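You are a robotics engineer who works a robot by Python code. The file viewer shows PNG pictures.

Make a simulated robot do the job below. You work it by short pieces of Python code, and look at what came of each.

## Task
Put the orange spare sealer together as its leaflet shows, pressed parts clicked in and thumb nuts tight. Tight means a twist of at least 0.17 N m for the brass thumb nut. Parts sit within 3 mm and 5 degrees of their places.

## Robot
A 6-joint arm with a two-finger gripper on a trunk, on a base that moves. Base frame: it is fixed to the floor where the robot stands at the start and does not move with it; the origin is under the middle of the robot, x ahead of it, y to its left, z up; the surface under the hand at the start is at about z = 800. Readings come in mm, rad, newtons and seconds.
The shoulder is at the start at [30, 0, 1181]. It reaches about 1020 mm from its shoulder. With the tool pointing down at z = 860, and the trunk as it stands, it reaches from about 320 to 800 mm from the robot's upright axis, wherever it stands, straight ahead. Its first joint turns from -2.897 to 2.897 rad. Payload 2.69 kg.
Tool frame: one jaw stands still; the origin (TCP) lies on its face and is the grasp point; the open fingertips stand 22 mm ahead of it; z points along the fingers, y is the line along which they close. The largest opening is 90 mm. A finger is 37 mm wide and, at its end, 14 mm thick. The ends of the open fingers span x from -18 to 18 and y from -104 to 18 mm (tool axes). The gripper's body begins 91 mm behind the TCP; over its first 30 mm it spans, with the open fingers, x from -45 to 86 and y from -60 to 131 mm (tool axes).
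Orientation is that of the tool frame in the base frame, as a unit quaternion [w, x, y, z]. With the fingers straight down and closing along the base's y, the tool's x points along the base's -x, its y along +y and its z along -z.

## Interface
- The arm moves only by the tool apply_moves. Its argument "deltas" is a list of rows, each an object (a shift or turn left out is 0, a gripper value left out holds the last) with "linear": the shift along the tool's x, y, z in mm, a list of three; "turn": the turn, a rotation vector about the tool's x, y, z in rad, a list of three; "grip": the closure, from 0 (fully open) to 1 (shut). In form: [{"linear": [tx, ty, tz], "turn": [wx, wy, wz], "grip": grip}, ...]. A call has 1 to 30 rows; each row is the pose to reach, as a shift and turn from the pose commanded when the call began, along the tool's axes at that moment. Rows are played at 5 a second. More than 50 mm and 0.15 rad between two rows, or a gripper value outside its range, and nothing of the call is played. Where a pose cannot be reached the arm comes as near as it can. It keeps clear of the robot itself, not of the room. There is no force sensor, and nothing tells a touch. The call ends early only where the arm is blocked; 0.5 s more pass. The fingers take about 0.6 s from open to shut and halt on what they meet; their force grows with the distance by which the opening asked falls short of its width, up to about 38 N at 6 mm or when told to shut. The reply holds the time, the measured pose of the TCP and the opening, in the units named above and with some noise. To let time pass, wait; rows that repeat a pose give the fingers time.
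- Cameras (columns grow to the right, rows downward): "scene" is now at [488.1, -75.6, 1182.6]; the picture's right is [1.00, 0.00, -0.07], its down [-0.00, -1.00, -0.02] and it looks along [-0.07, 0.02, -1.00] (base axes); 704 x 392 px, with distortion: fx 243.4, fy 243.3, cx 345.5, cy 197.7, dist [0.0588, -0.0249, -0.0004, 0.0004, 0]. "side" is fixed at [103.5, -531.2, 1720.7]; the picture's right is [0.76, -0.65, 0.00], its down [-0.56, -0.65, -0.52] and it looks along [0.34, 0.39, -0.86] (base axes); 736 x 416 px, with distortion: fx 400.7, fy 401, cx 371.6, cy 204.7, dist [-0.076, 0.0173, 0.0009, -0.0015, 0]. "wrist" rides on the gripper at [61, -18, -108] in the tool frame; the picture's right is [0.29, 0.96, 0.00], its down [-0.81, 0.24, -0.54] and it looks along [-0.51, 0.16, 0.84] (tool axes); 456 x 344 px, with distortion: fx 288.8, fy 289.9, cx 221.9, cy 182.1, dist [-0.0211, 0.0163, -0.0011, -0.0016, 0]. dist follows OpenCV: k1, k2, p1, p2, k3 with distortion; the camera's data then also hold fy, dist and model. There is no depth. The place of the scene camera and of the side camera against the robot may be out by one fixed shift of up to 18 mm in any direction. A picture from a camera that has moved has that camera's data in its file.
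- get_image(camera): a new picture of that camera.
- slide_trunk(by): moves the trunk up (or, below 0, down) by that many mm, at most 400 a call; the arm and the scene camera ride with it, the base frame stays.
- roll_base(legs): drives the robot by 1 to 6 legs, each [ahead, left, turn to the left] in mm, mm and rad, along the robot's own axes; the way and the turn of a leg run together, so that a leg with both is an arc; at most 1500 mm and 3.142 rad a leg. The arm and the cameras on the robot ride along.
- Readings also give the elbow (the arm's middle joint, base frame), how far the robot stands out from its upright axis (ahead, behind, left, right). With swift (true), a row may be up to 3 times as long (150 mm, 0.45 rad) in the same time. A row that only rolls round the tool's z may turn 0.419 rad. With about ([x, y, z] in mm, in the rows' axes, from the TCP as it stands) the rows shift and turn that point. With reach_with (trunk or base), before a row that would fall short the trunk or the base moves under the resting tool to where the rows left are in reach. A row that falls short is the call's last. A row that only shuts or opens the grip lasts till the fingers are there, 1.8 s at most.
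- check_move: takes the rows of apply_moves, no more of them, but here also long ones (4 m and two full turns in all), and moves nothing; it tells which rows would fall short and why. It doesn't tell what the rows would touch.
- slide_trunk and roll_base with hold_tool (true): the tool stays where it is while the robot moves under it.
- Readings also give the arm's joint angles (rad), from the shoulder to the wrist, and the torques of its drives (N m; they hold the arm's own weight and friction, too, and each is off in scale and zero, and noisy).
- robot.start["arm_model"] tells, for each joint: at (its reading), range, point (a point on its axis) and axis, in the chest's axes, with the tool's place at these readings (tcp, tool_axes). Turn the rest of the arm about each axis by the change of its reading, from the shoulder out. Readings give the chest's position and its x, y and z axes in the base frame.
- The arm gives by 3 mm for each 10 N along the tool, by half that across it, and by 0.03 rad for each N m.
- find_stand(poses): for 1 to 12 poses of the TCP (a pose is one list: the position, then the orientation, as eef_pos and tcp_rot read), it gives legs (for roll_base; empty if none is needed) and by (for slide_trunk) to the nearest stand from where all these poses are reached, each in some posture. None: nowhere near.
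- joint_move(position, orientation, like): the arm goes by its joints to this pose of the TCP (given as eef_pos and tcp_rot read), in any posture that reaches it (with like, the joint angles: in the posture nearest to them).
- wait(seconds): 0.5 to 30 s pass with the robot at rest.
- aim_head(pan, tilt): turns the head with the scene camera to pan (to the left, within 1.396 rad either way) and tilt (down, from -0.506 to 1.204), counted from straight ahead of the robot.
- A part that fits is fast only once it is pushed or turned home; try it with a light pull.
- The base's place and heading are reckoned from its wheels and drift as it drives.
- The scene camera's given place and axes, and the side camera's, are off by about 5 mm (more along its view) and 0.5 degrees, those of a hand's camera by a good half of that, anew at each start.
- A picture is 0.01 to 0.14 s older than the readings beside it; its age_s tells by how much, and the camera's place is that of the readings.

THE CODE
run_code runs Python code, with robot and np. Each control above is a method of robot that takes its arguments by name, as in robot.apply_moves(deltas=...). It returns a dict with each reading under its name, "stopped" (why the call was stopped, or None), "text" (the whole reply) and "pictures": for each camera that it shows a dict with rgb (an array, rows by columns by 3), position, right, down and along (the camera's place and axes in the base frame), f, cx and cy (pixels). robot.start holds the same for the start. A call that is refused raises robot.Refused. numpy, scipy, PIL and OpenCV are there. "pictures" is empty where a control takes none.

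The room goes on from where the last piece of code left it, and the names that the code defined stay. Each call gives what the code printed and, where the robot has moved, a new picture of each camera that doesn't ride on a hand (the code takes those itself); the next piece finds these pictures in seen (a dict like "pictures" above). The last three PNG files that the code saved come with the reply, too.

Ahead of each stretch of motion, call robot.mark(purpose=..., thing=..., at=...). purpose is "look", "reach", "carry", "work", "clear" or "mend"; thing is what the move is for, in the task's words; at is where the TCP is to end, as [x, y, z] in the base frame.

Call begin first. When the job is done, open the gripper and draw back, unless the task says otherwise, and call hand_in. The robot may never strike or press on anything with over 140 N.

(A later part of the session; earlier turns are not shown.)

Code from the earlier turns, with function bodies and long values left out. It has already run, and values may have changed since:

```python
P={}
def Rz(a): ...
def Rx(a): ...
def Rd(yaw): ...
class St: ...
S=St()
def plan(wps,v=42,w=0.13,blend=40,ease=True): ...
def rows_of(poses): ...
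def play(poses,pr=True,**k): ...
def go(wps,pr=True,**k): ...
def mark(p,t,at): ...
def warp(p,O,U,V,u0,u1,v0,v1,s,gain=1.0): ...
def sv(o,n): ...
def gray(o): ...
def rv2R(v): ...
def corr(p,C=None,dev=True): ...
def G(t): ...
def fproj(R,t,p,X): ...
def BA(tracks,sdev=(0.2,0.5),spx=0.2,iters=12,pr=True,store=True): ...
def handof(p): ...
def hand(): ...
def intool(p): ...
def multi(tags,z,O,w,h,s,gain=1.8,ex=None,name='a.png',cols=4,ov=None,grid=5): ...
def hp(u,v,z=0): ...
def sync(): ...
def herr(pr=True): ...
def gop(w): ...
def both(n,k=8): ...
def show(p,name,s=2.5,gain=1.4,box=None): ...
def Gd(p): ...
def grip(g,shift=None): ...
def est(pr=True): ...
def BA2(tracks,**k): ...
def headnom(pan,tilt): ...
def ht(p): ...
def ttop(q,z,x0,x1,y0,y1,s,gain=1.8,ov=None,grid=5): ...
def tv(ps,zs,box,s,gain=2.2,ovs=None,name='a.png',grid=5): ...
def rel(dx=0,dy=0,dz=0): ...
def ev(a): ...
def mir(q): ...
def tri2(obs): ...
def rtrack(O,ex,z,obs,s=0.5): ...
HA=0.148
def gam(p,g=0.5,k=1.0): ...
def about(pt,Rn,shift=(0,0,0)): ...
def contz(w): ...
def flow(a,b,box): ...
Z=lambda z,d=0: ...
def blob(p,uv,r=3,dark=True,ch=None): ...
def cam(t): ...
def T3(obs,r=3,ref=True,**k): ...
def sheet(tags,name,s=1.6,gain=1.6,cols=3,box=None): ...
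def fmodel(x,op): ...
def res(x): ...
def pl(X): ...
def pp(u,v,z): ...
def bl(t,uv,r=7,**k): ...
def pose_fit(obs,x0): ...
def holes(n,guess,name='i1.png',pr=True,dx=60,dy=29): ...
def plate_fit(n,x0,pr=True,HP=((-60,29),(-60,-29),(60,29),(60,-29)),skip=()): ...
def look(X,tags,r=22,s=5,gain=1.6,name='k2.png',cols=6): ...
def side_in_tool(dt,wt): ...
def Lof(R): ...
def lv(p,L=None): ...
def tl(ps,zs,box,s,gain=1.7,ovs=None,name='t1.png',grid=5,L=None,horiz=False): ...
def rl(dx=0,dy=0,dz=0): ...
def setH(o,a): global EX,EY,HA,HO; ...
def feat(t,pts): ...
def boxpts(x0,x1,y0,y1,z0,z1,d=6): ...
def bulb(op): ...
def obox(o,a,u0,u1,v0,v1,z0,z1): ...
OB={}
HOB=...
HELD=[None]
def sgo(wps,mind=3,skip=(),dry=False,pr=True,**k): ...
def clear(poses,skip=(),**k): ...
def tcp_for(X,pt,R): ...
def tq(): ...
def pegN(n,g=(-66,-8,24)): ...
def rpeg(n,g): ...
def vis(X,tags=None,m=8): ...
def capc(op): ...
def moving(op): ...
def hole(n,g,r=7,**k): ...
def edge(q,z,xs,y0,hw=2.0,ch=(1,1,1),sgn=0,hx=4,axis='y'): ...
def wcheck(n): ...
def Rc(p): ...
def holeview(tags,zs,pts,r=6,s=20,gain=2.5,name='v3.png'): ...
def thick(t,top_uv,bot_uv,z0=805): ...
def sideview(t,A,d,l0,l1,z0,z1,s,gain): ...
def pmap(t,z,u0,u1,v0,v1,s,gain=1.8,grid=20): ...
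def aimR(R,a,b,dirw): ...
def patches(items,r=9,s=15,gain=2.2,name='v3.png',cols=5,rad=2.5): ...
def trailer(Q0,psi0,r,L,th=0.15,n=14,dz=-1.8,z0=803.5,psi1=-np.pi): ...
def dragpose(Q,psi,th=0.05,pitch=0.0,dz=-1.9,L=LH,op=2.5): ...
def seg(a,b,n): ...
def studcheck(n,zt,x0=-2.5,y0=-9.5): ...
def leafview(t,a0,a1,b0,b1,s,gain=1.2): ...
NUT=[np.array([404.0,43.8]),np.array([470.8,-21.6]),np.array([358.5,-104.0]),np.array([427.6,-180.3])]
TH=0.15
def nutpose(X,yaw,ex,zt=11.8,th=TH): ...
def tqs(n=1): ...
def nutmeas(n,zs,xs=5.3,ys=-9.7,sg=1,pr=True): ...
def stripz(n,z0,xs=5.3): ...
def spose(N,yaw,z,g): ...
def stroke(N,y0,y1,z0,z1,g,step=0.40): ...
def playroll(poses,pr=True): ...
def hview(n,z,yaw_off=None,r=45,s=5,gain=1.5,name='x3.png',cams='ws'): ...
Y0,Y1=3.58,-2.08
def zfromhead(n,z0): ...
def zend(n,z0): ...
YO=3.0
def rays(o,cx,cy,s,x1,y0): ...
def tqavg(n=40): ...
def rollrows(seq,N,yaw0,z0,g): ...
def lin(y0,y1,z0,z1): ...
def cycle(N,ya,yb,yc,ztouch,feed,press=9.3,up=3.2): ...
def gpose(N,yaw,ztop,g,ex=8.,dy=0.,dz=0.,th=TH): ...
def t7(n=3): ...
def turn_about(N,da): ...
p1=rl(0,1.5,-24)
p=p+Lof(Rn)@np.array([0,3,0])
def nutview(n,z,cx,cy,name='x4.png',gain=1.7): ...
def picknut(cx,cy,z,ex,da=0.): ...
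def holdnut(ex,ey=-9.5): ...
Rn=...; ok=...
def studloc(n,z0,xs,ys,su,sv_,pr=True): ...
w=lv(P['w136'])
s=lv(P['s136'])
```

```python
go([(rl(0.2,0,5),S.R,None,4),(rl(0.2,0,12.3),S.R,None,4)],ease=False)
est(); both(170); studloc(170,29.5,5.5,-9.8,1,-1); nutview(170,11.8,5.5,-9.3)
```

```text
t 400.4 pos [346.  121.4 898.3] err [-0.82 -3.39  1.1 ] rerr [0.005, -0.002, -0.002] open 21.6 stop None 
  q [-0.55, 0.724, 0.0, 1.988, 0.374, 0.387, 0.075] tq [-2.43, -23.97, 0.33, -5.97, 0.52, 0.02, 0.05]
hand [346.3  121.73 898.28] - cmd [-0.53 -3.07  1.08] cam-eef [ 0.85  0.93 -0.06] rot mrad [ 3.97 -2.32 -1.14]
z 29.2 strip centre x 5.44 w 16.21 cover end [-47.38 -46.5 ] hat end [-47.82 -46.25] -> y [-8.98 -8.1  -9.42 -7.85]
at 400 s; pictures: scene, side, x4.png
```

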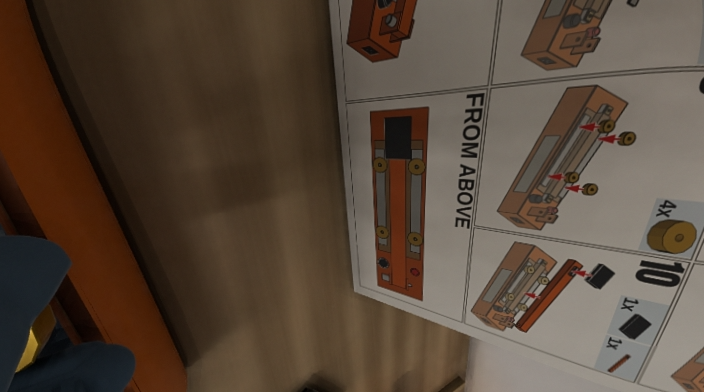

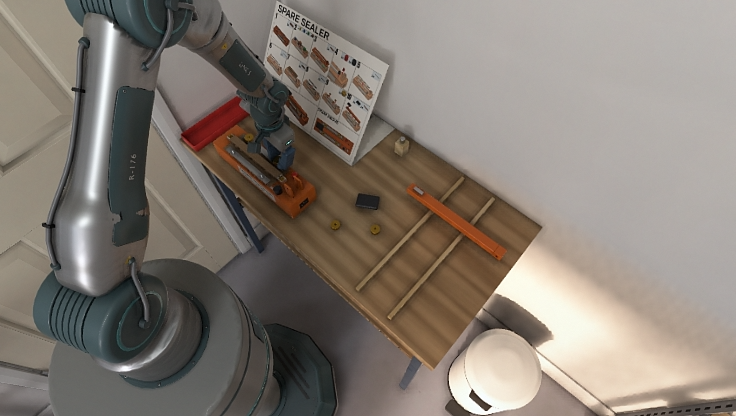

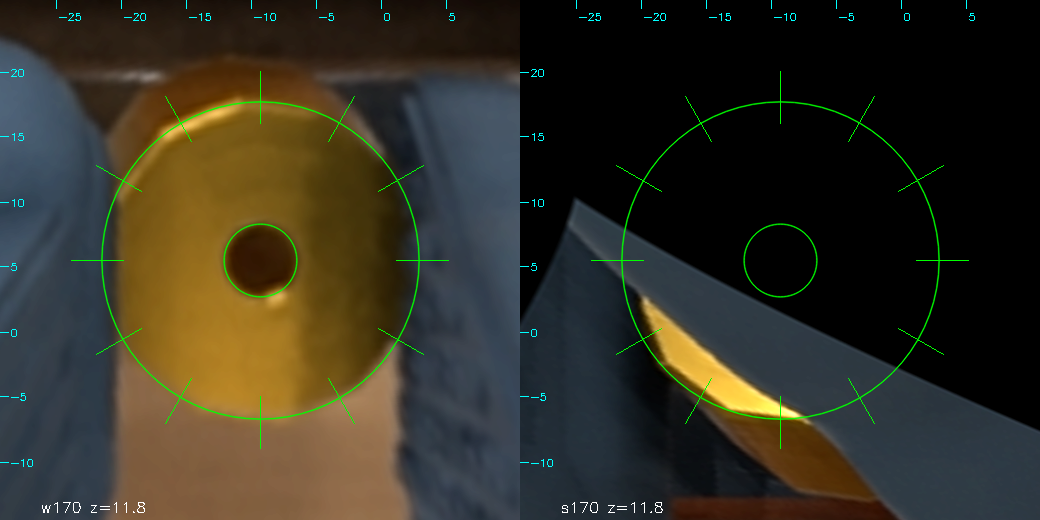

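```python
def to_spin(N,ztouch):
    HELD[0]=None
    mark('clear','brass thumb nut',S.p+[0,0,15])
    play([(S.p,S.R,gop(27))],pr=False)
    ph=spose(N,HA,ztouch+3.5,gop(14)); mark('work','brass thumb nut',spose(N,HA,ztouch-9.5,0)[0])
    ps=plan([(rl(0,1.5,-14.5),S.R,gop(27),9),(ph[0],ph[1],ph[2],9)],blend=3,w=0.08)
    play(ps+[spose(N,HA,ztouch-9.5,gop(14))])
def corners(ns,name='x4.png'):
    sv(np.hstack([rays(ttop(lv(P['w%d'%n]),21.6,-16,20,-14,8,13,2.0,None,2),0,YO,13,20,-14) for n in ns]),name)
NAX=np.array([342.6,114.0,0])
print(robot.check_move(deltas=rows_of([spose(NAX,y,908,S.g) for y in (HA,-1,Y1,-1,0.5,2,Y0)]))['text'])
to_spin(NAX,907.8); both(171,4)
rollrows(lin(HA,Y1,S.p[2],S.p[2]-0.4),NAX,HA,S.p[2],S.g); both(172,4)
cycle(NAX,Y1,Y0,Y1,906.8,0.9,press=9.0); both(173,4)
corners((171,172,173))
```

```text
would fall short: row 7 (row 7: joint 6 at its end (1 is at the shoulder); short by 1.0 mm and 0.244 rad; another posture of the arm reaches the last pose; with reach_with the robot looks for a place from which the rows are in reach)
t 402.6 pos [342.4 109.5 907.3] err [-0.6  -1.53  9.  ] rerr [0.008, -0.001, -0.002] open 13.6 stop None 
  q [-0.593, 0.71, 0.0, 1.967, 0.016, 0.459, 0.45] tq [-1.24, -12.54, 0.11, -2.18, -0.12, -0.48, 0.0]
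t 404.3 pos [339.2 115.1 907. ] err [-0.78 -0.36  9.1 ] rerr [-0.001, -0.005, -0.003] open 13.6 stop None 
  q [-0.607, 0.71, 0.0, 1.967, -0.005, 0.459, 2.697] tq [-0.67, -13.04, 0.39, -3.16, -0.1, -0.8, 0.12]
t 410.7 pos [339.3 113.9 906.7] err [-0.68 -1.56  9.8 ] rerr [0.002, 0.001, 0.0] open 13.6 stop None 
  q [-0.606, 0.712, 0.0, 1.965, 0.007, 0.463, 2.681] tq [-0.05, -12.89, 0.88, -3.3, -0.44, -1.29, 0.05]
at 411 s; pictures: scene, side, x4.png
```

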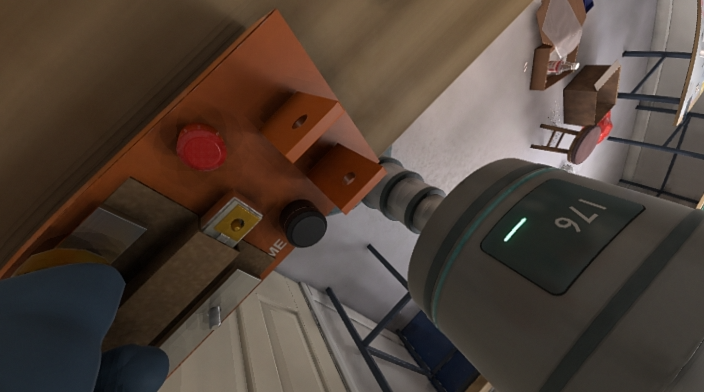

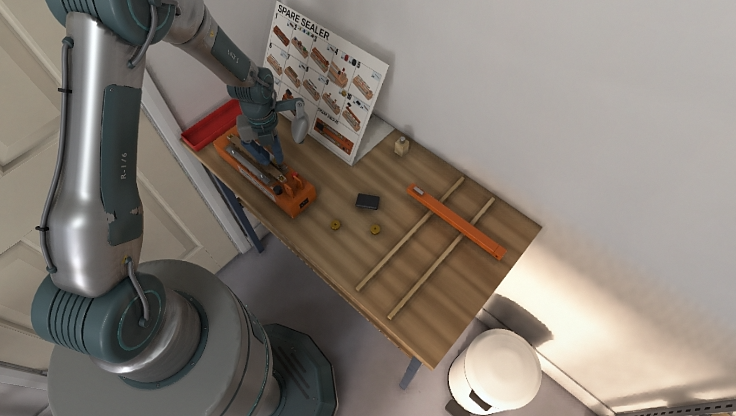

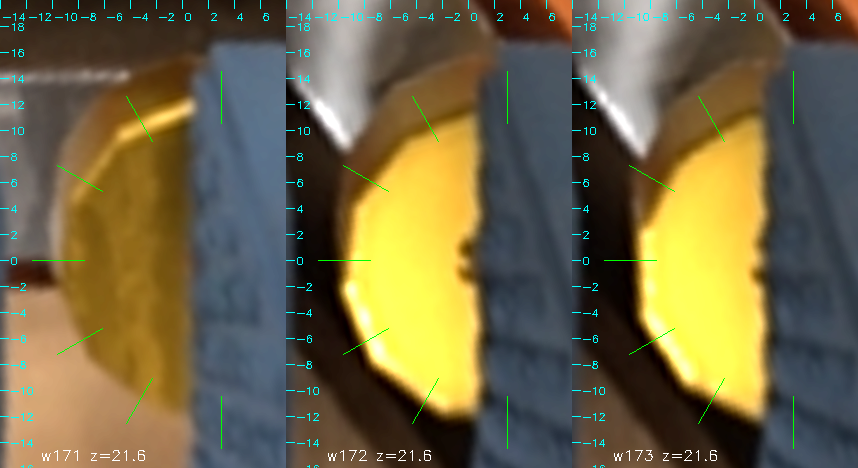

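```python
Ya,Yb=3.39,-2.27
cycle(NAX,Y1,Ya,Yb,905.8,0.9,press=9.0); both(174,4)
cycle(NAX,Yb,Ya,Yb,904.9,0.9,press=9.0); both(175,4)
cycle(NAX,Yb,Ya,HA,904.0,0.5,press=9.0); both(176,4)
corners((174,175,176))
studloc(176,35.5,0,3,1,-1)
```

```text
t 417.1 pos [340.2 114.3 906.1] err [-0.1  -1.63 10.2 ] rerr [-0.0, -0.004, -0.002] open 13.6 stop None 
  q [-0.611, 0.714, 0.0, 1.965, -0.007, 0.457, 2.889] tq [-1.47, -11.86, 0.28, -2.24, 0.06, -0.81, -0.07]
t 423.5 pos [341.3 114.9 904.9] err [ 1.   -1.03  9.9 ] rerr [0.002, -0.004, 0.008] open 13.6 stop None 
  q [-0.609, 0.716, 0.0, 1.963, -0.003, 0.457, 2.876] tq [-0.14, -11.54, 0.74, -2.22, -0.23, -1.01, 0.05]
t 428.9 pos [343.3 108.7 904.6] err [ 0.3  -2.33 10.1 ] rerr [0.008, 0.005, -0.0] open 13.6 stop None 
  q [-0.593, 0.717, 0.0, 1.963, 0.016, 0.459, 0.447] tq [-0.69, -12.33, -0.02, -1.98, -0.15, -0.66, 0.04]
z 35.6 strip centre x 0.16 w 16.21 cover end [-35.32 -34.21] hat end [-33.77 -36.1 ] -> y [3.08 4.19 4.63 2.3 ]
at 429 s; pictures: scene, side, x4.png
```

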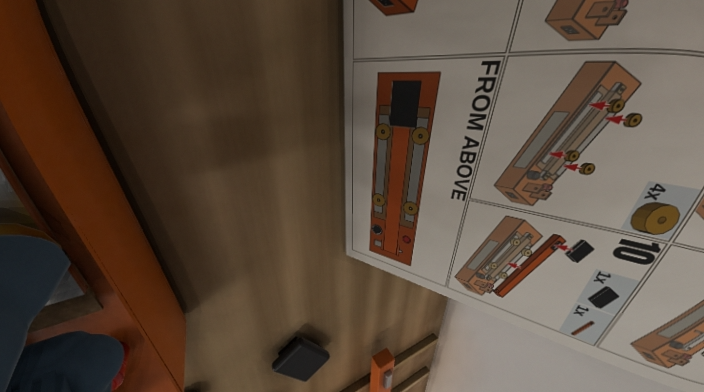

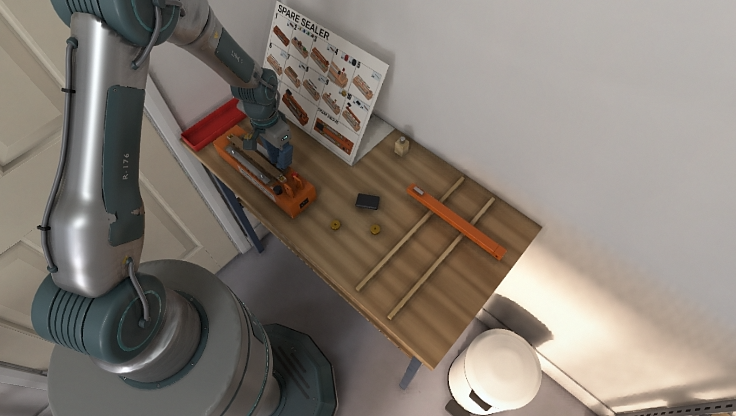

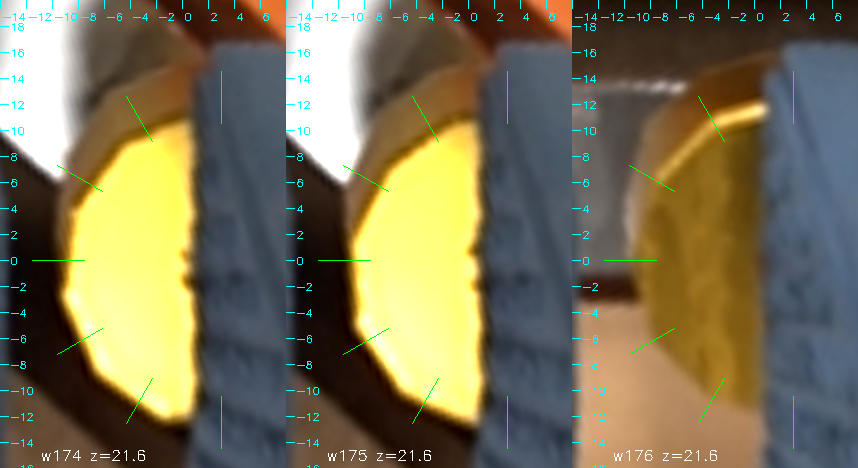

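```python
rollrows(lin(HA,HA-0.785,S.p[2],S.p[2]-0.1),NAX,HA,S.p[2],S.g); both(177,4)
corners((176,177))
```

```text
t 429.7 pos [340.2 109.7 904.5] err [-0.58 -1.91 10.1 ] rerr [0.008, -0.003, -0.001] open 13.6 stop None 
  q [-0.597, 0.712, 0.0, 1.974, 0.01, 0.447, 1.241] tq [-0.76, -12.0, 0.59, -1.74, -0.07, -0.56, 0.1]
at 430 s; pictures: scene, side, x4.png
```

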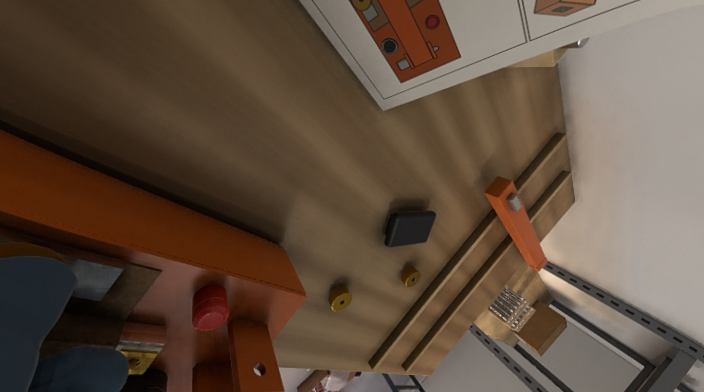

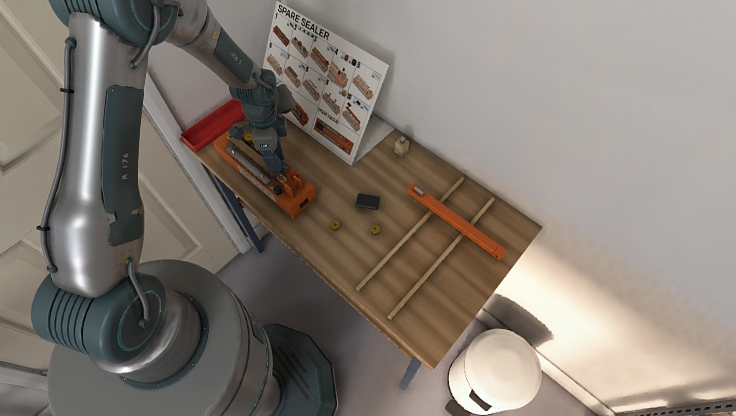

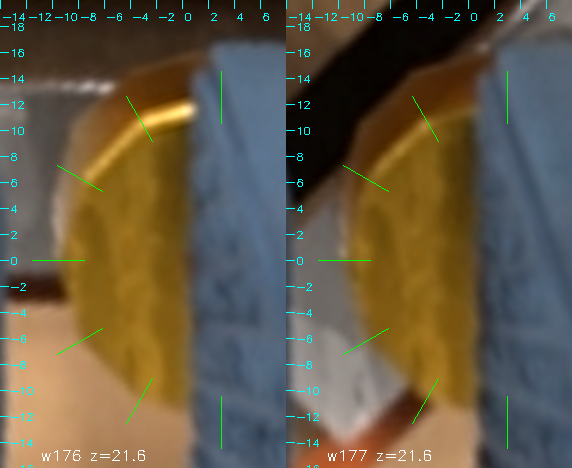

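```python
y=HA-0.785
rollrows(lin(y,y-0.81,S.p[2],S.p[2]-0.1),NAX,y,S.p[2],S.g); both(178,4); y-=0.81
rollrows(lin(y,y-0.81,S.p[2],S.p[2]-0.1),NAX,y,S.p[2],S.g); both(179,4); y-=0.81
corners((177,178,179)); print(y)
```

```text
t 430.6 pos [338.8 112.1 904.2] err [-0.82 -1.57  9.9 ] rerr [0.004, 0.002, 0.0] open 13.6 stop None 
  q [-0.602, 0.716, 0.0, 1.969, 0.005, 0.456, 2.061] tq [-0.58, -11.87, 0.42, -2.23, -0.13, -1.21, 0.03]
t 431.4 pos [340.7 114.2 903.3] err [ 0.39 -1.73  9.1 ] rerr [0.003, -0.001, -0.0] open 13.6 stop None 
  q [-0.607, 0.717, 0.0, 1.962, 0.003, 0.459, 2.875] tq [-0.46, -12.69, 0.16, -3.41, -0.02, -1.46, 0.08]
-2.27061400936996
at 431 s; pictures: scene, side, x4.png
```

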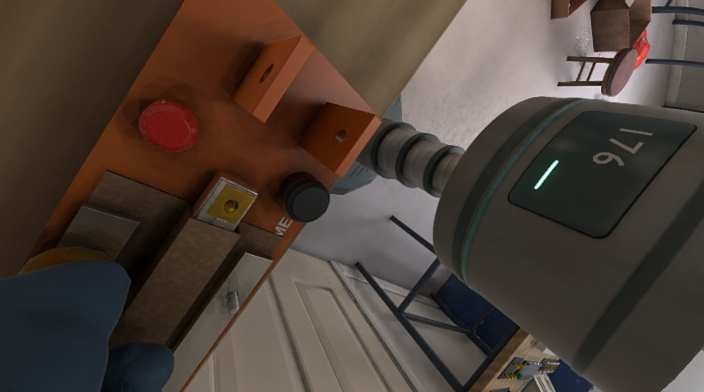

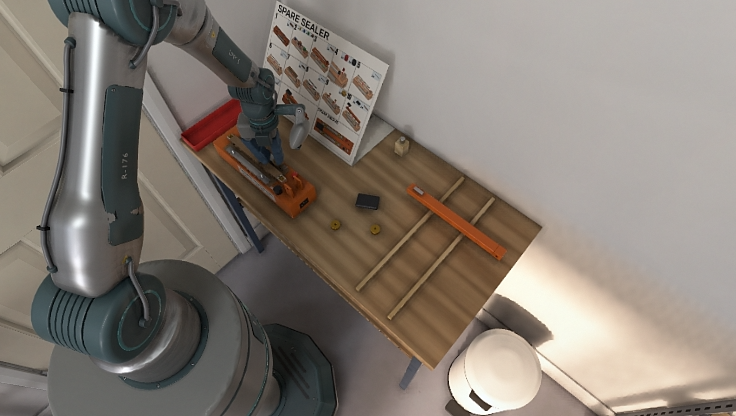

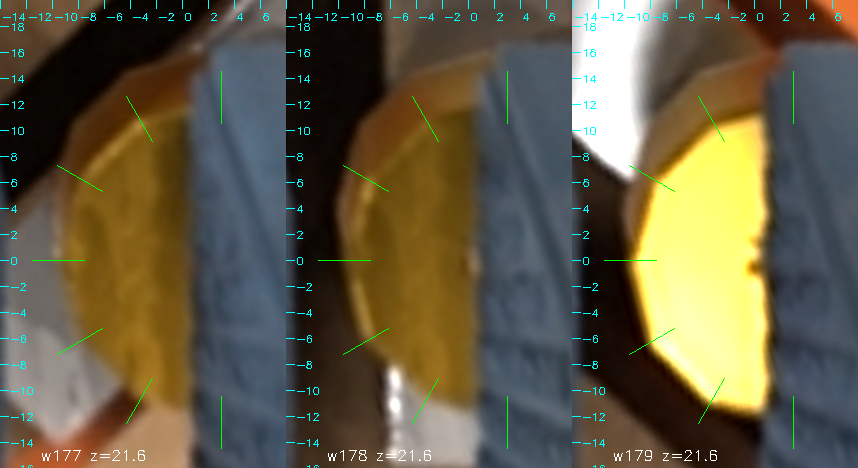

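```python
def wind_press(N,ya,yb,ztouch,press=9.0,up=3.2):
    rollrows([(ya,ztouch+up)]+lin(ya,yb,ztouch+up,ztouch+up-1.0)+[(yb,ztouch-press)],N,ya,S.p[2],S.g)
def part(N,y,da,n,feed=0.12):
    rollrows(lin(y,y-da,S.p[2],S.p[2]-feed*da),N,y,S.p[2],S.g); both(n,4); return y-da
wind_press(NAX,y,Ya,903.2); both(180,4); y=Ya
y=part(NAX,y,1.309,181); y=part(NAX,y,1.833,182)
corners((180,181,182)); print(y)
```

```text
t 434.9 pos [341.2 116.  905.1] err [-0.66 -0.91 10.9 ] rerr [0.002, 0.0, 0.002] open 13.6 stop None 
  q [-0.607, 0.719, 0.0, 1.96, 0.002, 0.459, -2.786] tq [-1.42, -11.23, 0.51, -1.12, -0.1, -0.23, 0.07]
t 436.1 pos [345.9 115.1 904.4] err [ 0.68 -0.37 10.36] rerr [0.002, -0.001, 0.009] open 13.6 stop None 
  q [-0.602, 0.723, 0.0, 1.948, 0.003, 0.468, -1.489] tq [-0.41, -11.35, 0.2, -0.63, 0.16, -0.26, 0.06]
t 437.6 pos [345.3 109.  904.8] err [ 1.96 -2.09 10.98] rerr [0.002, -0.002, 0.007] open 13.6 stop None 
  q [-0.593, 0.717, 0.0, 1.962, 0.002, 0.459, 0.339] tq [-3.31, -11.79, 0.19, -0.77, 0.57, -0.26, 0.06]
0.24800000000000044
at 438 s; pictures: scene, side, x4.png
```

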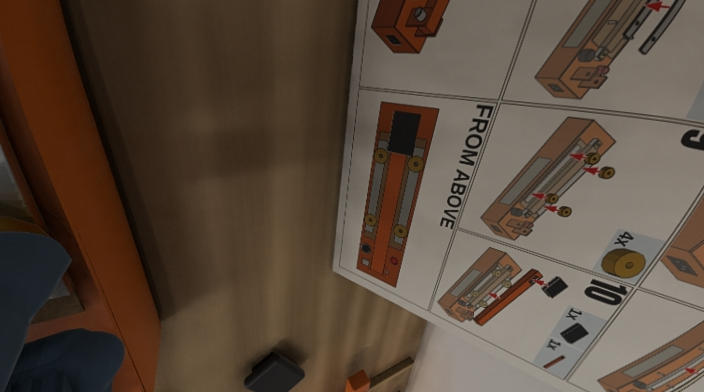

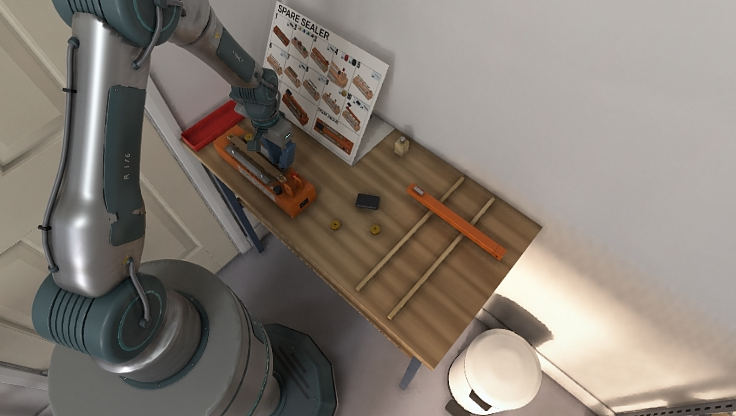

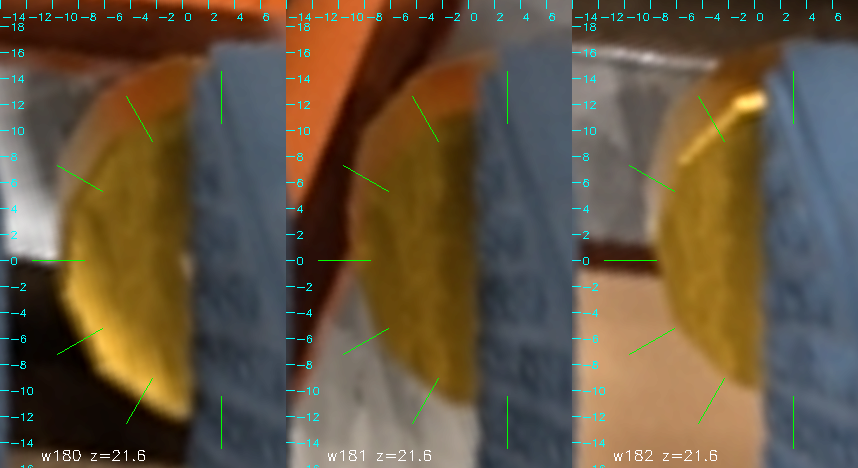

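```python
def to_grip(N,yg,ZT,ex,n):
    mark('reach','brass thumb nut',gpose(N,yg,ZT,0,ex)[0])
    a=gpose(N,yg,ZT,gop(29),ex,dy=2,dz=13); b=gpose(N,yg,ZT,gop(29),ex,dy=1.5)
    up=(S.p*[1,1,0]+[0,0,ZT+22+4],S.R,S.g)
    sp=S.p; S.p=up[0]; ps=plan([a,b],v=8,w=0.08,blend=3); clear(ps,skip=[k for k in HOB if k.startswith('stud')]); S.p=sp
    play([up]+ps); est(); both(n,4); nutview(n,11.8,ex,-11.3)
to_grip(NAX,0.30,882.6-0.5,8,183)
```

```text
clearance: ['fixed/hat 2.4 @4/5', 'moving/stripF 2.8 @5/5', 'fixed/stripF 3.6 @5/5', 'fixed/rail 5.0 @5/5', 'moving/flange 5.6 @5/5', 'fixed/flange 6.5 @5/5']
t 439.3 pos [345.6 127.3 895. ] err [-1.3   0.14  1.1 ] rerr [0.002, 0.0, -0.006] open 28.8 stop None 
  q [-0.552, 0.74, 0.0, 1.963, 0.365, 0.421, -0.072] tq [-1.14, -25.42, -0.17, -4.83, 0.09, 0.1, 0.04]
hand [345.69 126.57 894.83] - cmd [-1.22 -0.59  0.93] cam-eef [ 0.25 -2.09 -0.47] rot mrad [ 0.95 -0.68 -6.18]
at 439 s; pictures: scene, side, x4.png
```

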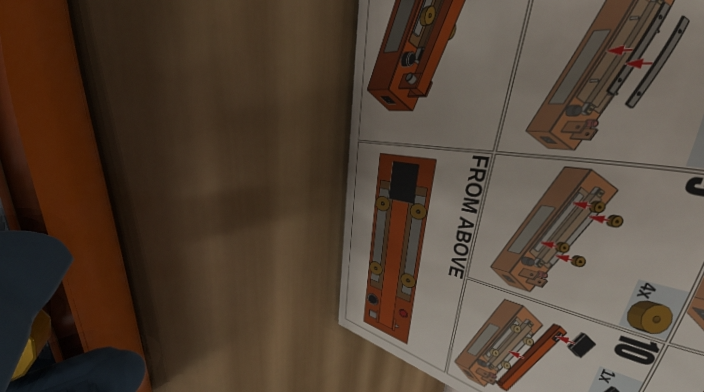

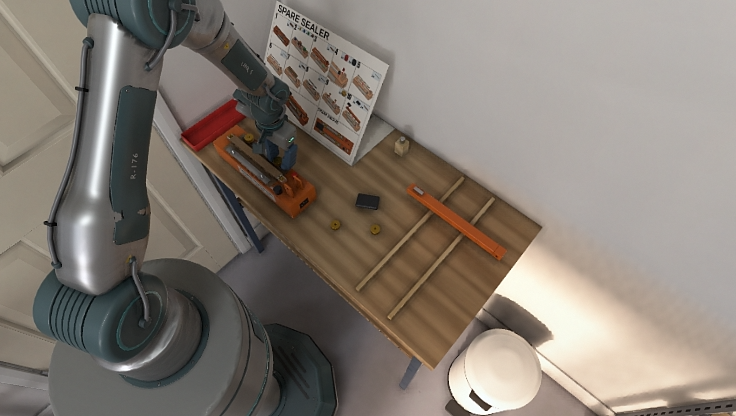

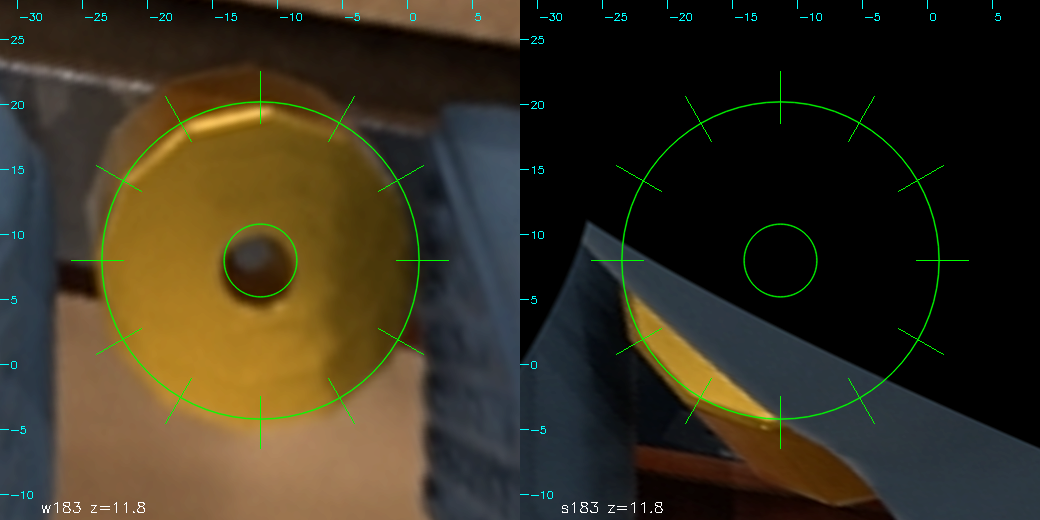

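```python
def tighten(cx,cy,ex,n,tot=0.40,dz=0.,gq=17.0):
    p=rl(cx-ex,cy+10.1,dz)
    play([(p,S.R,gop(24)),(p,S.R,gop(gq)),(p,S.R,gop(gq))]); both(n,4)
    N=S.p+Lof(S.R)@np.array([ex,-10.0,0]); mark('work','brass thumb nut',turn_about(N,-tot)[0])
    play([turn_about(N,-tot*t) for t in (0.25,0.5,0.75,1.0)]); t7(2); both(n+1,4)
    sv(np.hstack([rays(ttop(lv(P['w%d'%k]),11.8,ex-16,ex+22,-26,6,12,1.8,None,5),ex,-9.8,12,ex+22,-26) for k in(n,n+1)]),'x4.png')
tighten(7.2,-11.7,7.7,184)
```

```text
t 440.1 pos [347.2 123.8 892.3] err [-0.65 -1.98 -1.6 ] rerr [0.004, 0.002, 0.0] open 22.1 stop None 
  q [-0.548, 0.742, 0.0, 1.962, 0.365, 0.422, -0.082] tq [-2.38, -24.29, 0.49, -6.23, 0.39, 0.09, 0.04]
t 441.3 pos [353.5 121.4 893. ] err [ 1.39 -1.73 -0.9 ] rerr [0.0, 0.0, 0.014] open 22.7 stop None 
  q [-0.55, 0.73, 0.0, 1.991, 0.358, 0.347, 0.305] tq [-2.99, -23.72, 0.22, -5.19, 0.69, 0.09, 0.39]
t7 [0.39, 0.34, 0.44] mean 0.39
at 442 s; pictures: scene, side, x4.png
```

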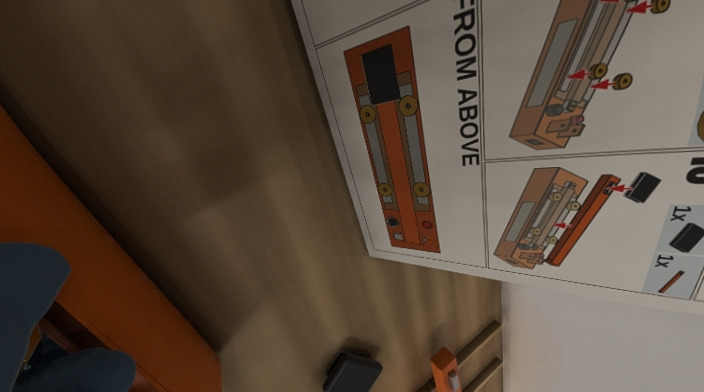

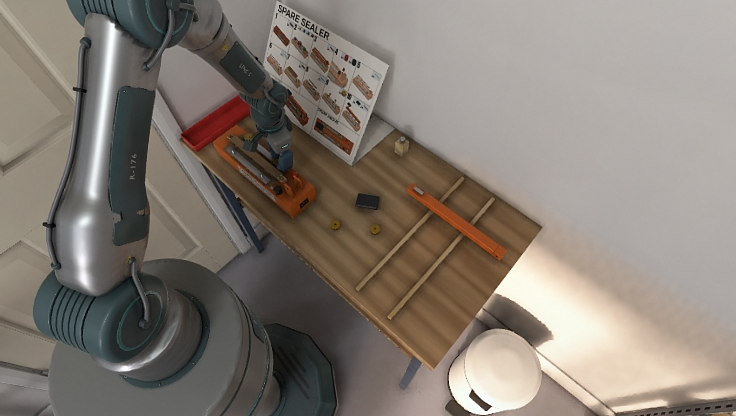

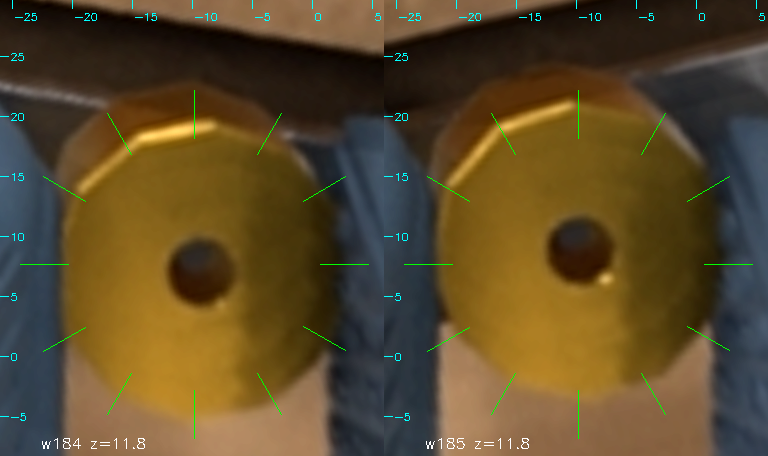

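```python
HOB['nutFm']=(16.5,41.5,-72.5,-47.5,868,883)
mark('clear','brass thumb nut',S.p+[0,0,30])
play([(S.p,S.R,gop(27))],pr=False)
go([(rl(0,1.5,-24),S.R,gop(28))],v=14,ease=False,pr=False)
sp,sR,sg=S.p.copy(),S.R.copy(),S.g
for yw in (HA,HA-0.52,HA-0.79,HA-1.05,HA+0.52,HA+1.05):
    p,Rn,pt=nutpose([*NUT[2],814],yw,-5); S.p,S.R,S.g=p+[0,0,15],Rn,gop(31)
    print(round(yw,2),end=' '); clear([(p,Rn,gop(30))],skip=('table','nut2'),top_=3)
S.p,S.R,S.g=sp,sR,sg
multi(['s177','s176','s136','s127','s128'],814,NUT[2],18,18,8,1.8,ex=ev(HA),name='x2.png',cols=5,ov=[('c',0,0,12.2)]);
```

```text
0.13 clearance: ['head/brkN 6.2 @1/1', 'head/brkF 11.3 @1/1', 'head/knob 23.4 @1/1']
-0.39 clearance: ['head/brkF 12.0 @1/1', 'head/lamp 24.2 @1/1']
-0.66 clearance: []
-0.92 clearance: []
0.65 clearance: ['head/brkN 3.5 @1/1', 'head/brkF 8.0 @1/1', 'head/lamp 18.5 @1/1']
1.18 clearance: ['head/brkN 14.9 @1/1', 'head/housing 21.3 @1/1']
at 444 s; pictures: scene, side, x2.png
```

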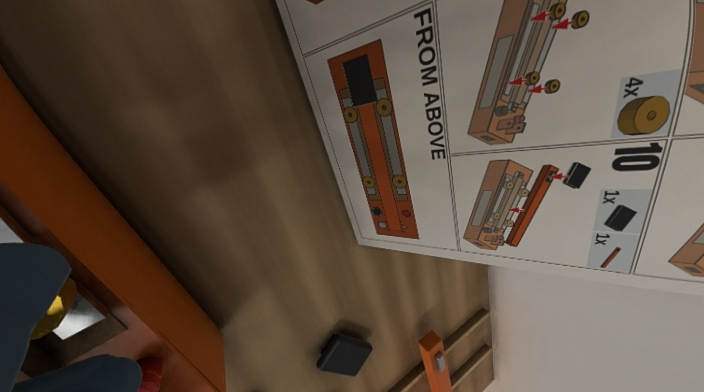

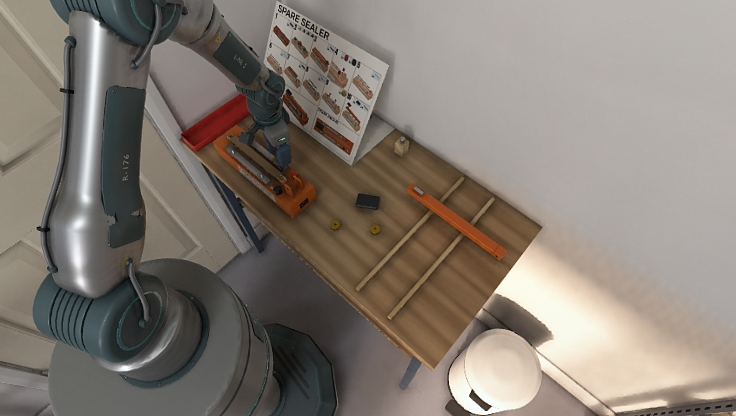

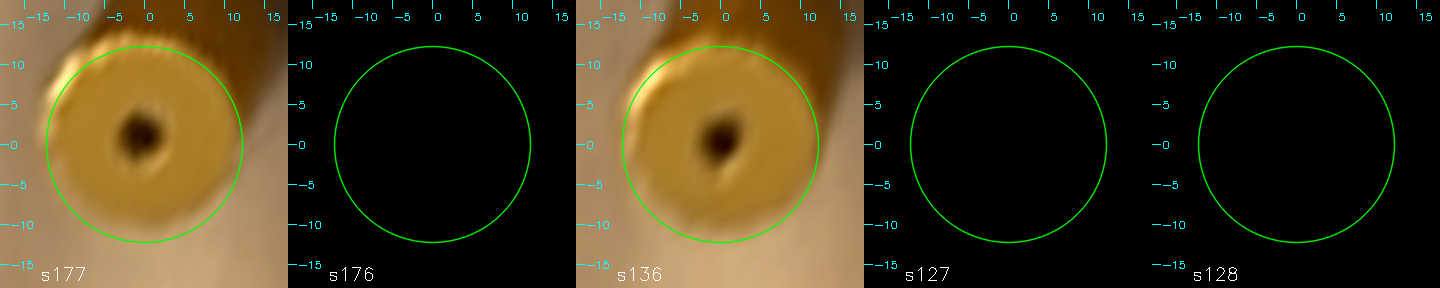

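```python
p,Rn,pt=nutpose([*NUT[2],814+15],-0.55,-5); p=p+Lof(Rn)@np.array([0,3,0])
mark('reach','brass thumb nut',p)
ok=sgo([(S.p+[35,-35,22],Rd(-0.3)@Rx(-TH),gop(31)),(p+[12,20,75],Rn,gop(31)),(p,Rn,gop(31),22)],mind=3)
if ok: est(); both(186); nutview(186,26.8,-5,-13.2)
```

```text
clearance: ['fixed/nut2 6.0 @10/10', 'moving/nut2 6.4 @10/10', 'moving/brkF 7.9 @4/10', 'fixed/nutFm 15.6 @1/10', 'moving/table 16.2 @10/10', 'fixed/table 17.5 @10/10']
10 rows; every row is in reach
t 446.6 pos [359.5 -89.4 840.7] err [-2.45 -1.78 -0.1 ] rerr [0.006, -0.0, -0.009] open 30.8 stop None 
  q [-0.12, 0.784, 0.0, 2.201, 1.117, 0.136, -0.429] tq [-1.81, -22.58, 0.32, -3.15, -0.05, 0.16, 0.09]
hand [360.05 -89.33 840.34] - cmd [-1.9  -1.71 -0.46] cam-eef [ 1.57  0.21 -1.02] rot mrad [ 6.62  2.23 -4.88]
at 447 s; pictures: scene, side, x4.png
```

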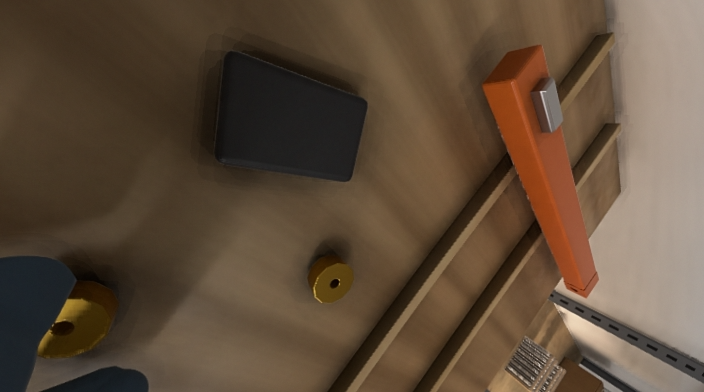

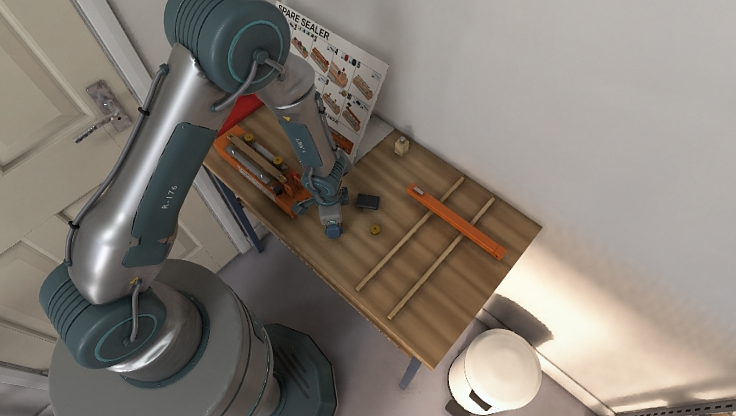

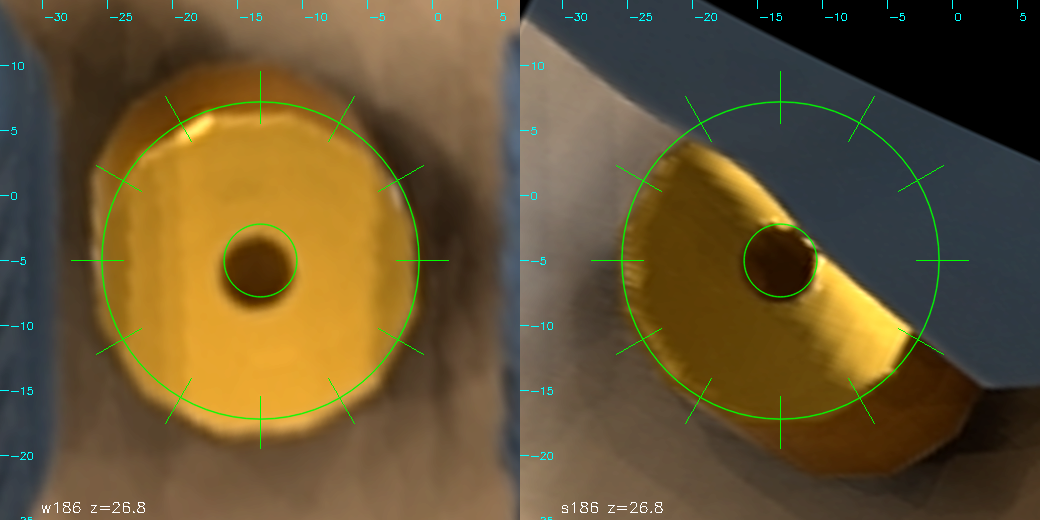

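```python
picknut(-5.6,-13.4,26.6,-5)
both(187,4); nutview(187,11.8,-5,-9.5,name='x2.png')
if 21<S.op<23.5:
    OB.pop('nut2',None); NB=holdnut(-5)
    Rn=Rd(HA)@Rx(-TH); tgt=tcp_for(hp(-29,60,879.7+4),NB,Rn)
    mark('carry','brass thumb nut',tgt)
    ok=sgo([(S.p+[2,8,110],Rd(-0.35)@Rx(-TH),None),(np.array([300,110,950.]),Rn,None),(tgt+[0,-6,18],Rn,None),(tgt,Rn,None,20)],mind=2,skip=('table',),blend=35)
    if ok:
        est(); both(188)
        tl(['w188','s188'],[26.8,41],(-85,30,-95,45),2.7,name='x3.png',horiz=True,gain=1.6,grid=10)
```

```text
t 449.8 pos [360.6 -92.4 826.6] err [-0.45 -2.17  0.6 ] rerr [-0.004, 0.002, -0.003] open 21.9 stop None 
  q [-0.12, 0.819, 0.0, 2.192, 1.283, 0.119, -0.6] tq [-1.46, -23.23, 0.13, -2.89, 0.08, 0.21, -0.04]
clearance: ['held/stud-29+60 2.7 @13/13', 'held/hat 9.5 @13/13', 'fixed/hat 9.8 @13/13', 'fixed/stud-29+60 12.3 @13/13', 'moving/stud-29+60 13.1 @13/13', 'held/rail 13.4 @13/13']
13 rows; every row is in reach
t 453.6 pos [265.1 232.7 911. ] err [ 1.54 -1.93  1.5 ] rerr [0.0, 0.0, -0.006] open 21.9 stop None 
  q [-0.827, 0.705, 0.0, 1.97, 0.318, 0.38, 0.407] tq [-1.15, -24.6, 0.63, -6.04, 0.01, -0.01, 0.05]
hand [264.24 232.56 910.85] - cmd [ 0.68 -2.07  1.35] cam-eef [-2.46 -0.41 -0.43] rot mrad [ 3.87  0.77 -3.5 ]
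at 454 s; pictures: scene, side, x2.png, x3.png
```

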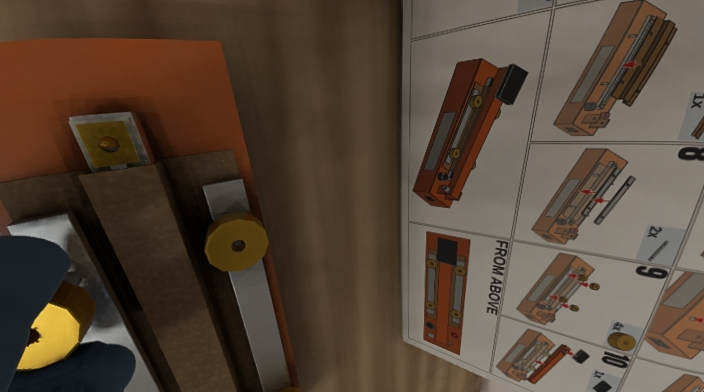

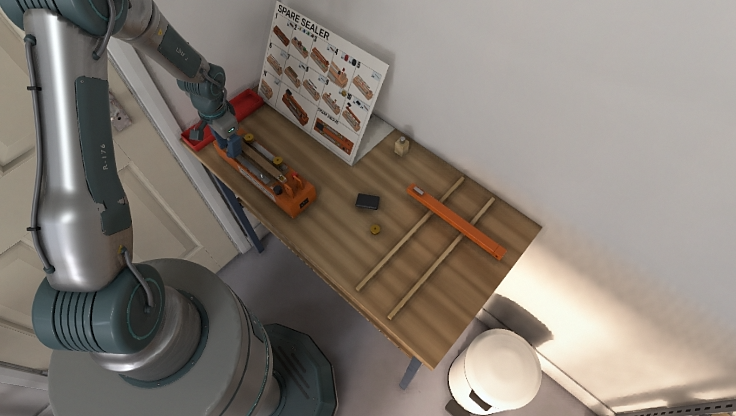

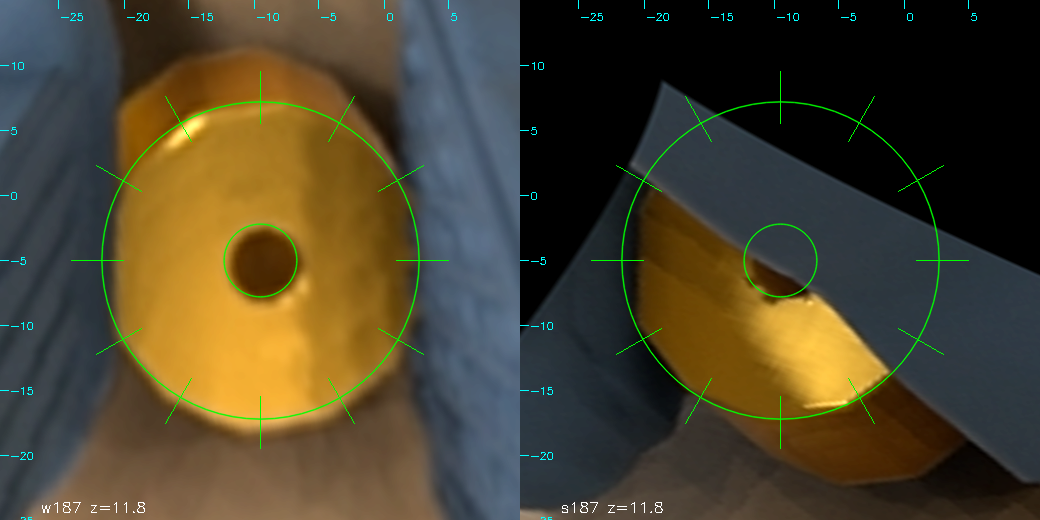

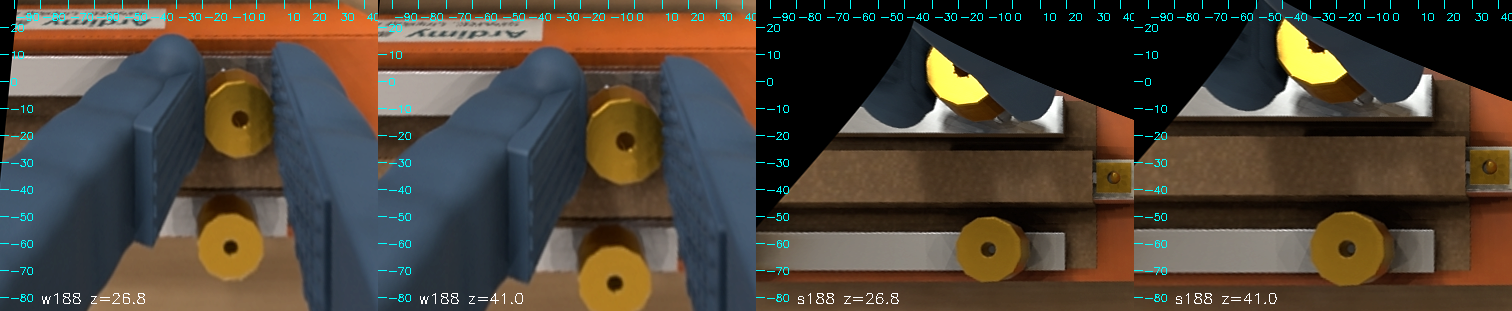

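```python
def holec(t,z,x,y,r=4.5,dark=True):
    q=lv(P[t]); o=warp(q,np.array([0,0,z*1.]),np.array([0,1.,0]),np.array([1.,0,0]),y-15,y+15,x-15,x+15,8).astype(float)
    m=((o[...,0]-o[...,2])/(o[...,0]+o[...,2]+1)>0.35)&(o[...,0]>0.55*np.median(o[80:160,80:160,0]))
    yy,xx=np.mgrid[:m.shape[0],:m.shape[1]]; X=x+15-yy/8.; Y=y-15+xx/8.; c=np.array([x,y])
    for i in range(4):
        k=(~m)&((X-c[0])**2+(Y-c[1])**2<r*r); c=np.array([X[k].mean(),Y[k].mean()])
    return c
def nutstereo(n,z,x,y):
    a0,b0=holec('w%d'%n,z,x,y),holec('s%d'%n,z,x,y)
    cw,cs=lv(P['w%d'%n])['position'],lv(P['s%d'%n])['position']
    dw=(a0-cw[:2])/(z-cw[2]); ds=(b0-cs[:2])/(z-cs[2]); d=dw-ds; t=-(a0-b0)@d/(d@d)
    print('wrist',a0.round(2),'head',b0.round(2),'-> z',round(z+t,2),(a0+dw*t).round(2),(b0+ds*t).round(2)); return z+t,(a0+dw*t+b0+ds*t)/2
zn,c=nutstereo(188,27.5,-62,-9.5)
w=lv(P['w188']); s=lv(P['s188']); z=zn+14
print('strip',edge(w,z,[-80,-70,-60],3.7,hw=2.5,axis='x'),edge(w,z,[-80,-70,-62],-12.6,hw=2.5,axis='x'),'head inner',edge(s,z,[-50,-30,-10,8],-12.6,hw=2.5,axis='x'),'end',edge(s,z,[-9,-3],15.5,hw=2.5,hx=2),edge(w,z,[2],15.5,hw=2.5,hx=1))
patches([('w188',-5.2,-9.4,11.8),('s188',-5.2,-9.4,11.8),('s188',-4.5,-9.5,z),('w188',-4.5,-9.5,z)],r=10,s=15,gain=1.5,name='x2.png')
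```

```text
wrist [-62.07  -9.65] head [-62.21  -9.47] -> z 27.69 [-62.25  -9.62] [-62.21  -9.56]
strip [3.5  3.52 3.54] [-12.93 -12.88 -10.42] head inner [-12.54 -12.82 -12.84 -12.66] end [14.95 14.87] [14.16]
at 454 s; pictures: x2.png
```

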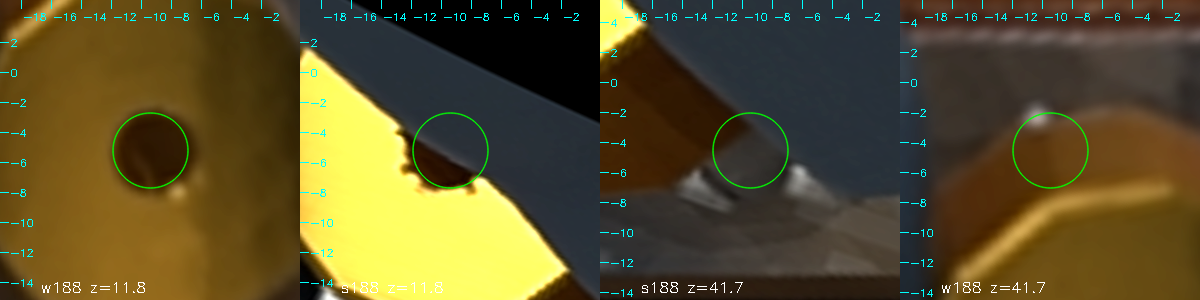

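```python
go([(rl(0.9,0,2.5),S.R,None,3),(rl(0.9,0,6),S.R,None,4),(rl(0.9,0,13.0),S.R,None,4)],ease=False,blend=1)
m,_=est(); both(189); zn,c=nutstereo(189,15.5,-63,-9.5); nutview(189,11.8,-5.2,-9.3)
print(robot.check_move(deltas=rows_of([spose(S.p,y,908,S.g) for y in (HA,-1,-2.02,-1,0.5,2,3.62)]))['text'])
```

```text
t 454.6 pos [263.6 232.3 897. ] err [ 0.93 -2.21  0.5 ] rerr [0.002, 0.0, -0.004] open 21.9 stop None 
  q [-0.827, 0.731, 0.0, 1.97, 0.34, 0.356, 0.382] tq [-1.69, -25.59, 0.35, -4.95, 0.08, -0.05, 0.12]
hand [263.18 232.04 897.16] - cmd [ 0.52 -2.47  0.66] cam-eef [-1.19 -0.75  0.45] rot mrad [ 2.52  1.89 -3.52]
wrist [-63.88  -8.94] head [-63.15  -9.2 ] -> z 14.93 [-63.28  -9.05] [-63.16  -8.87]
would fall short: row 7 (row 7: joint 6 at its end (1 is at the shoulder); short by 2.0 mm and 0.506 rad; another posture of the arm reaches the last pose; with reach_with the robot looks for a place from which the rows are in reach)
at 455 s; pictures: scene, side, x4.png
```

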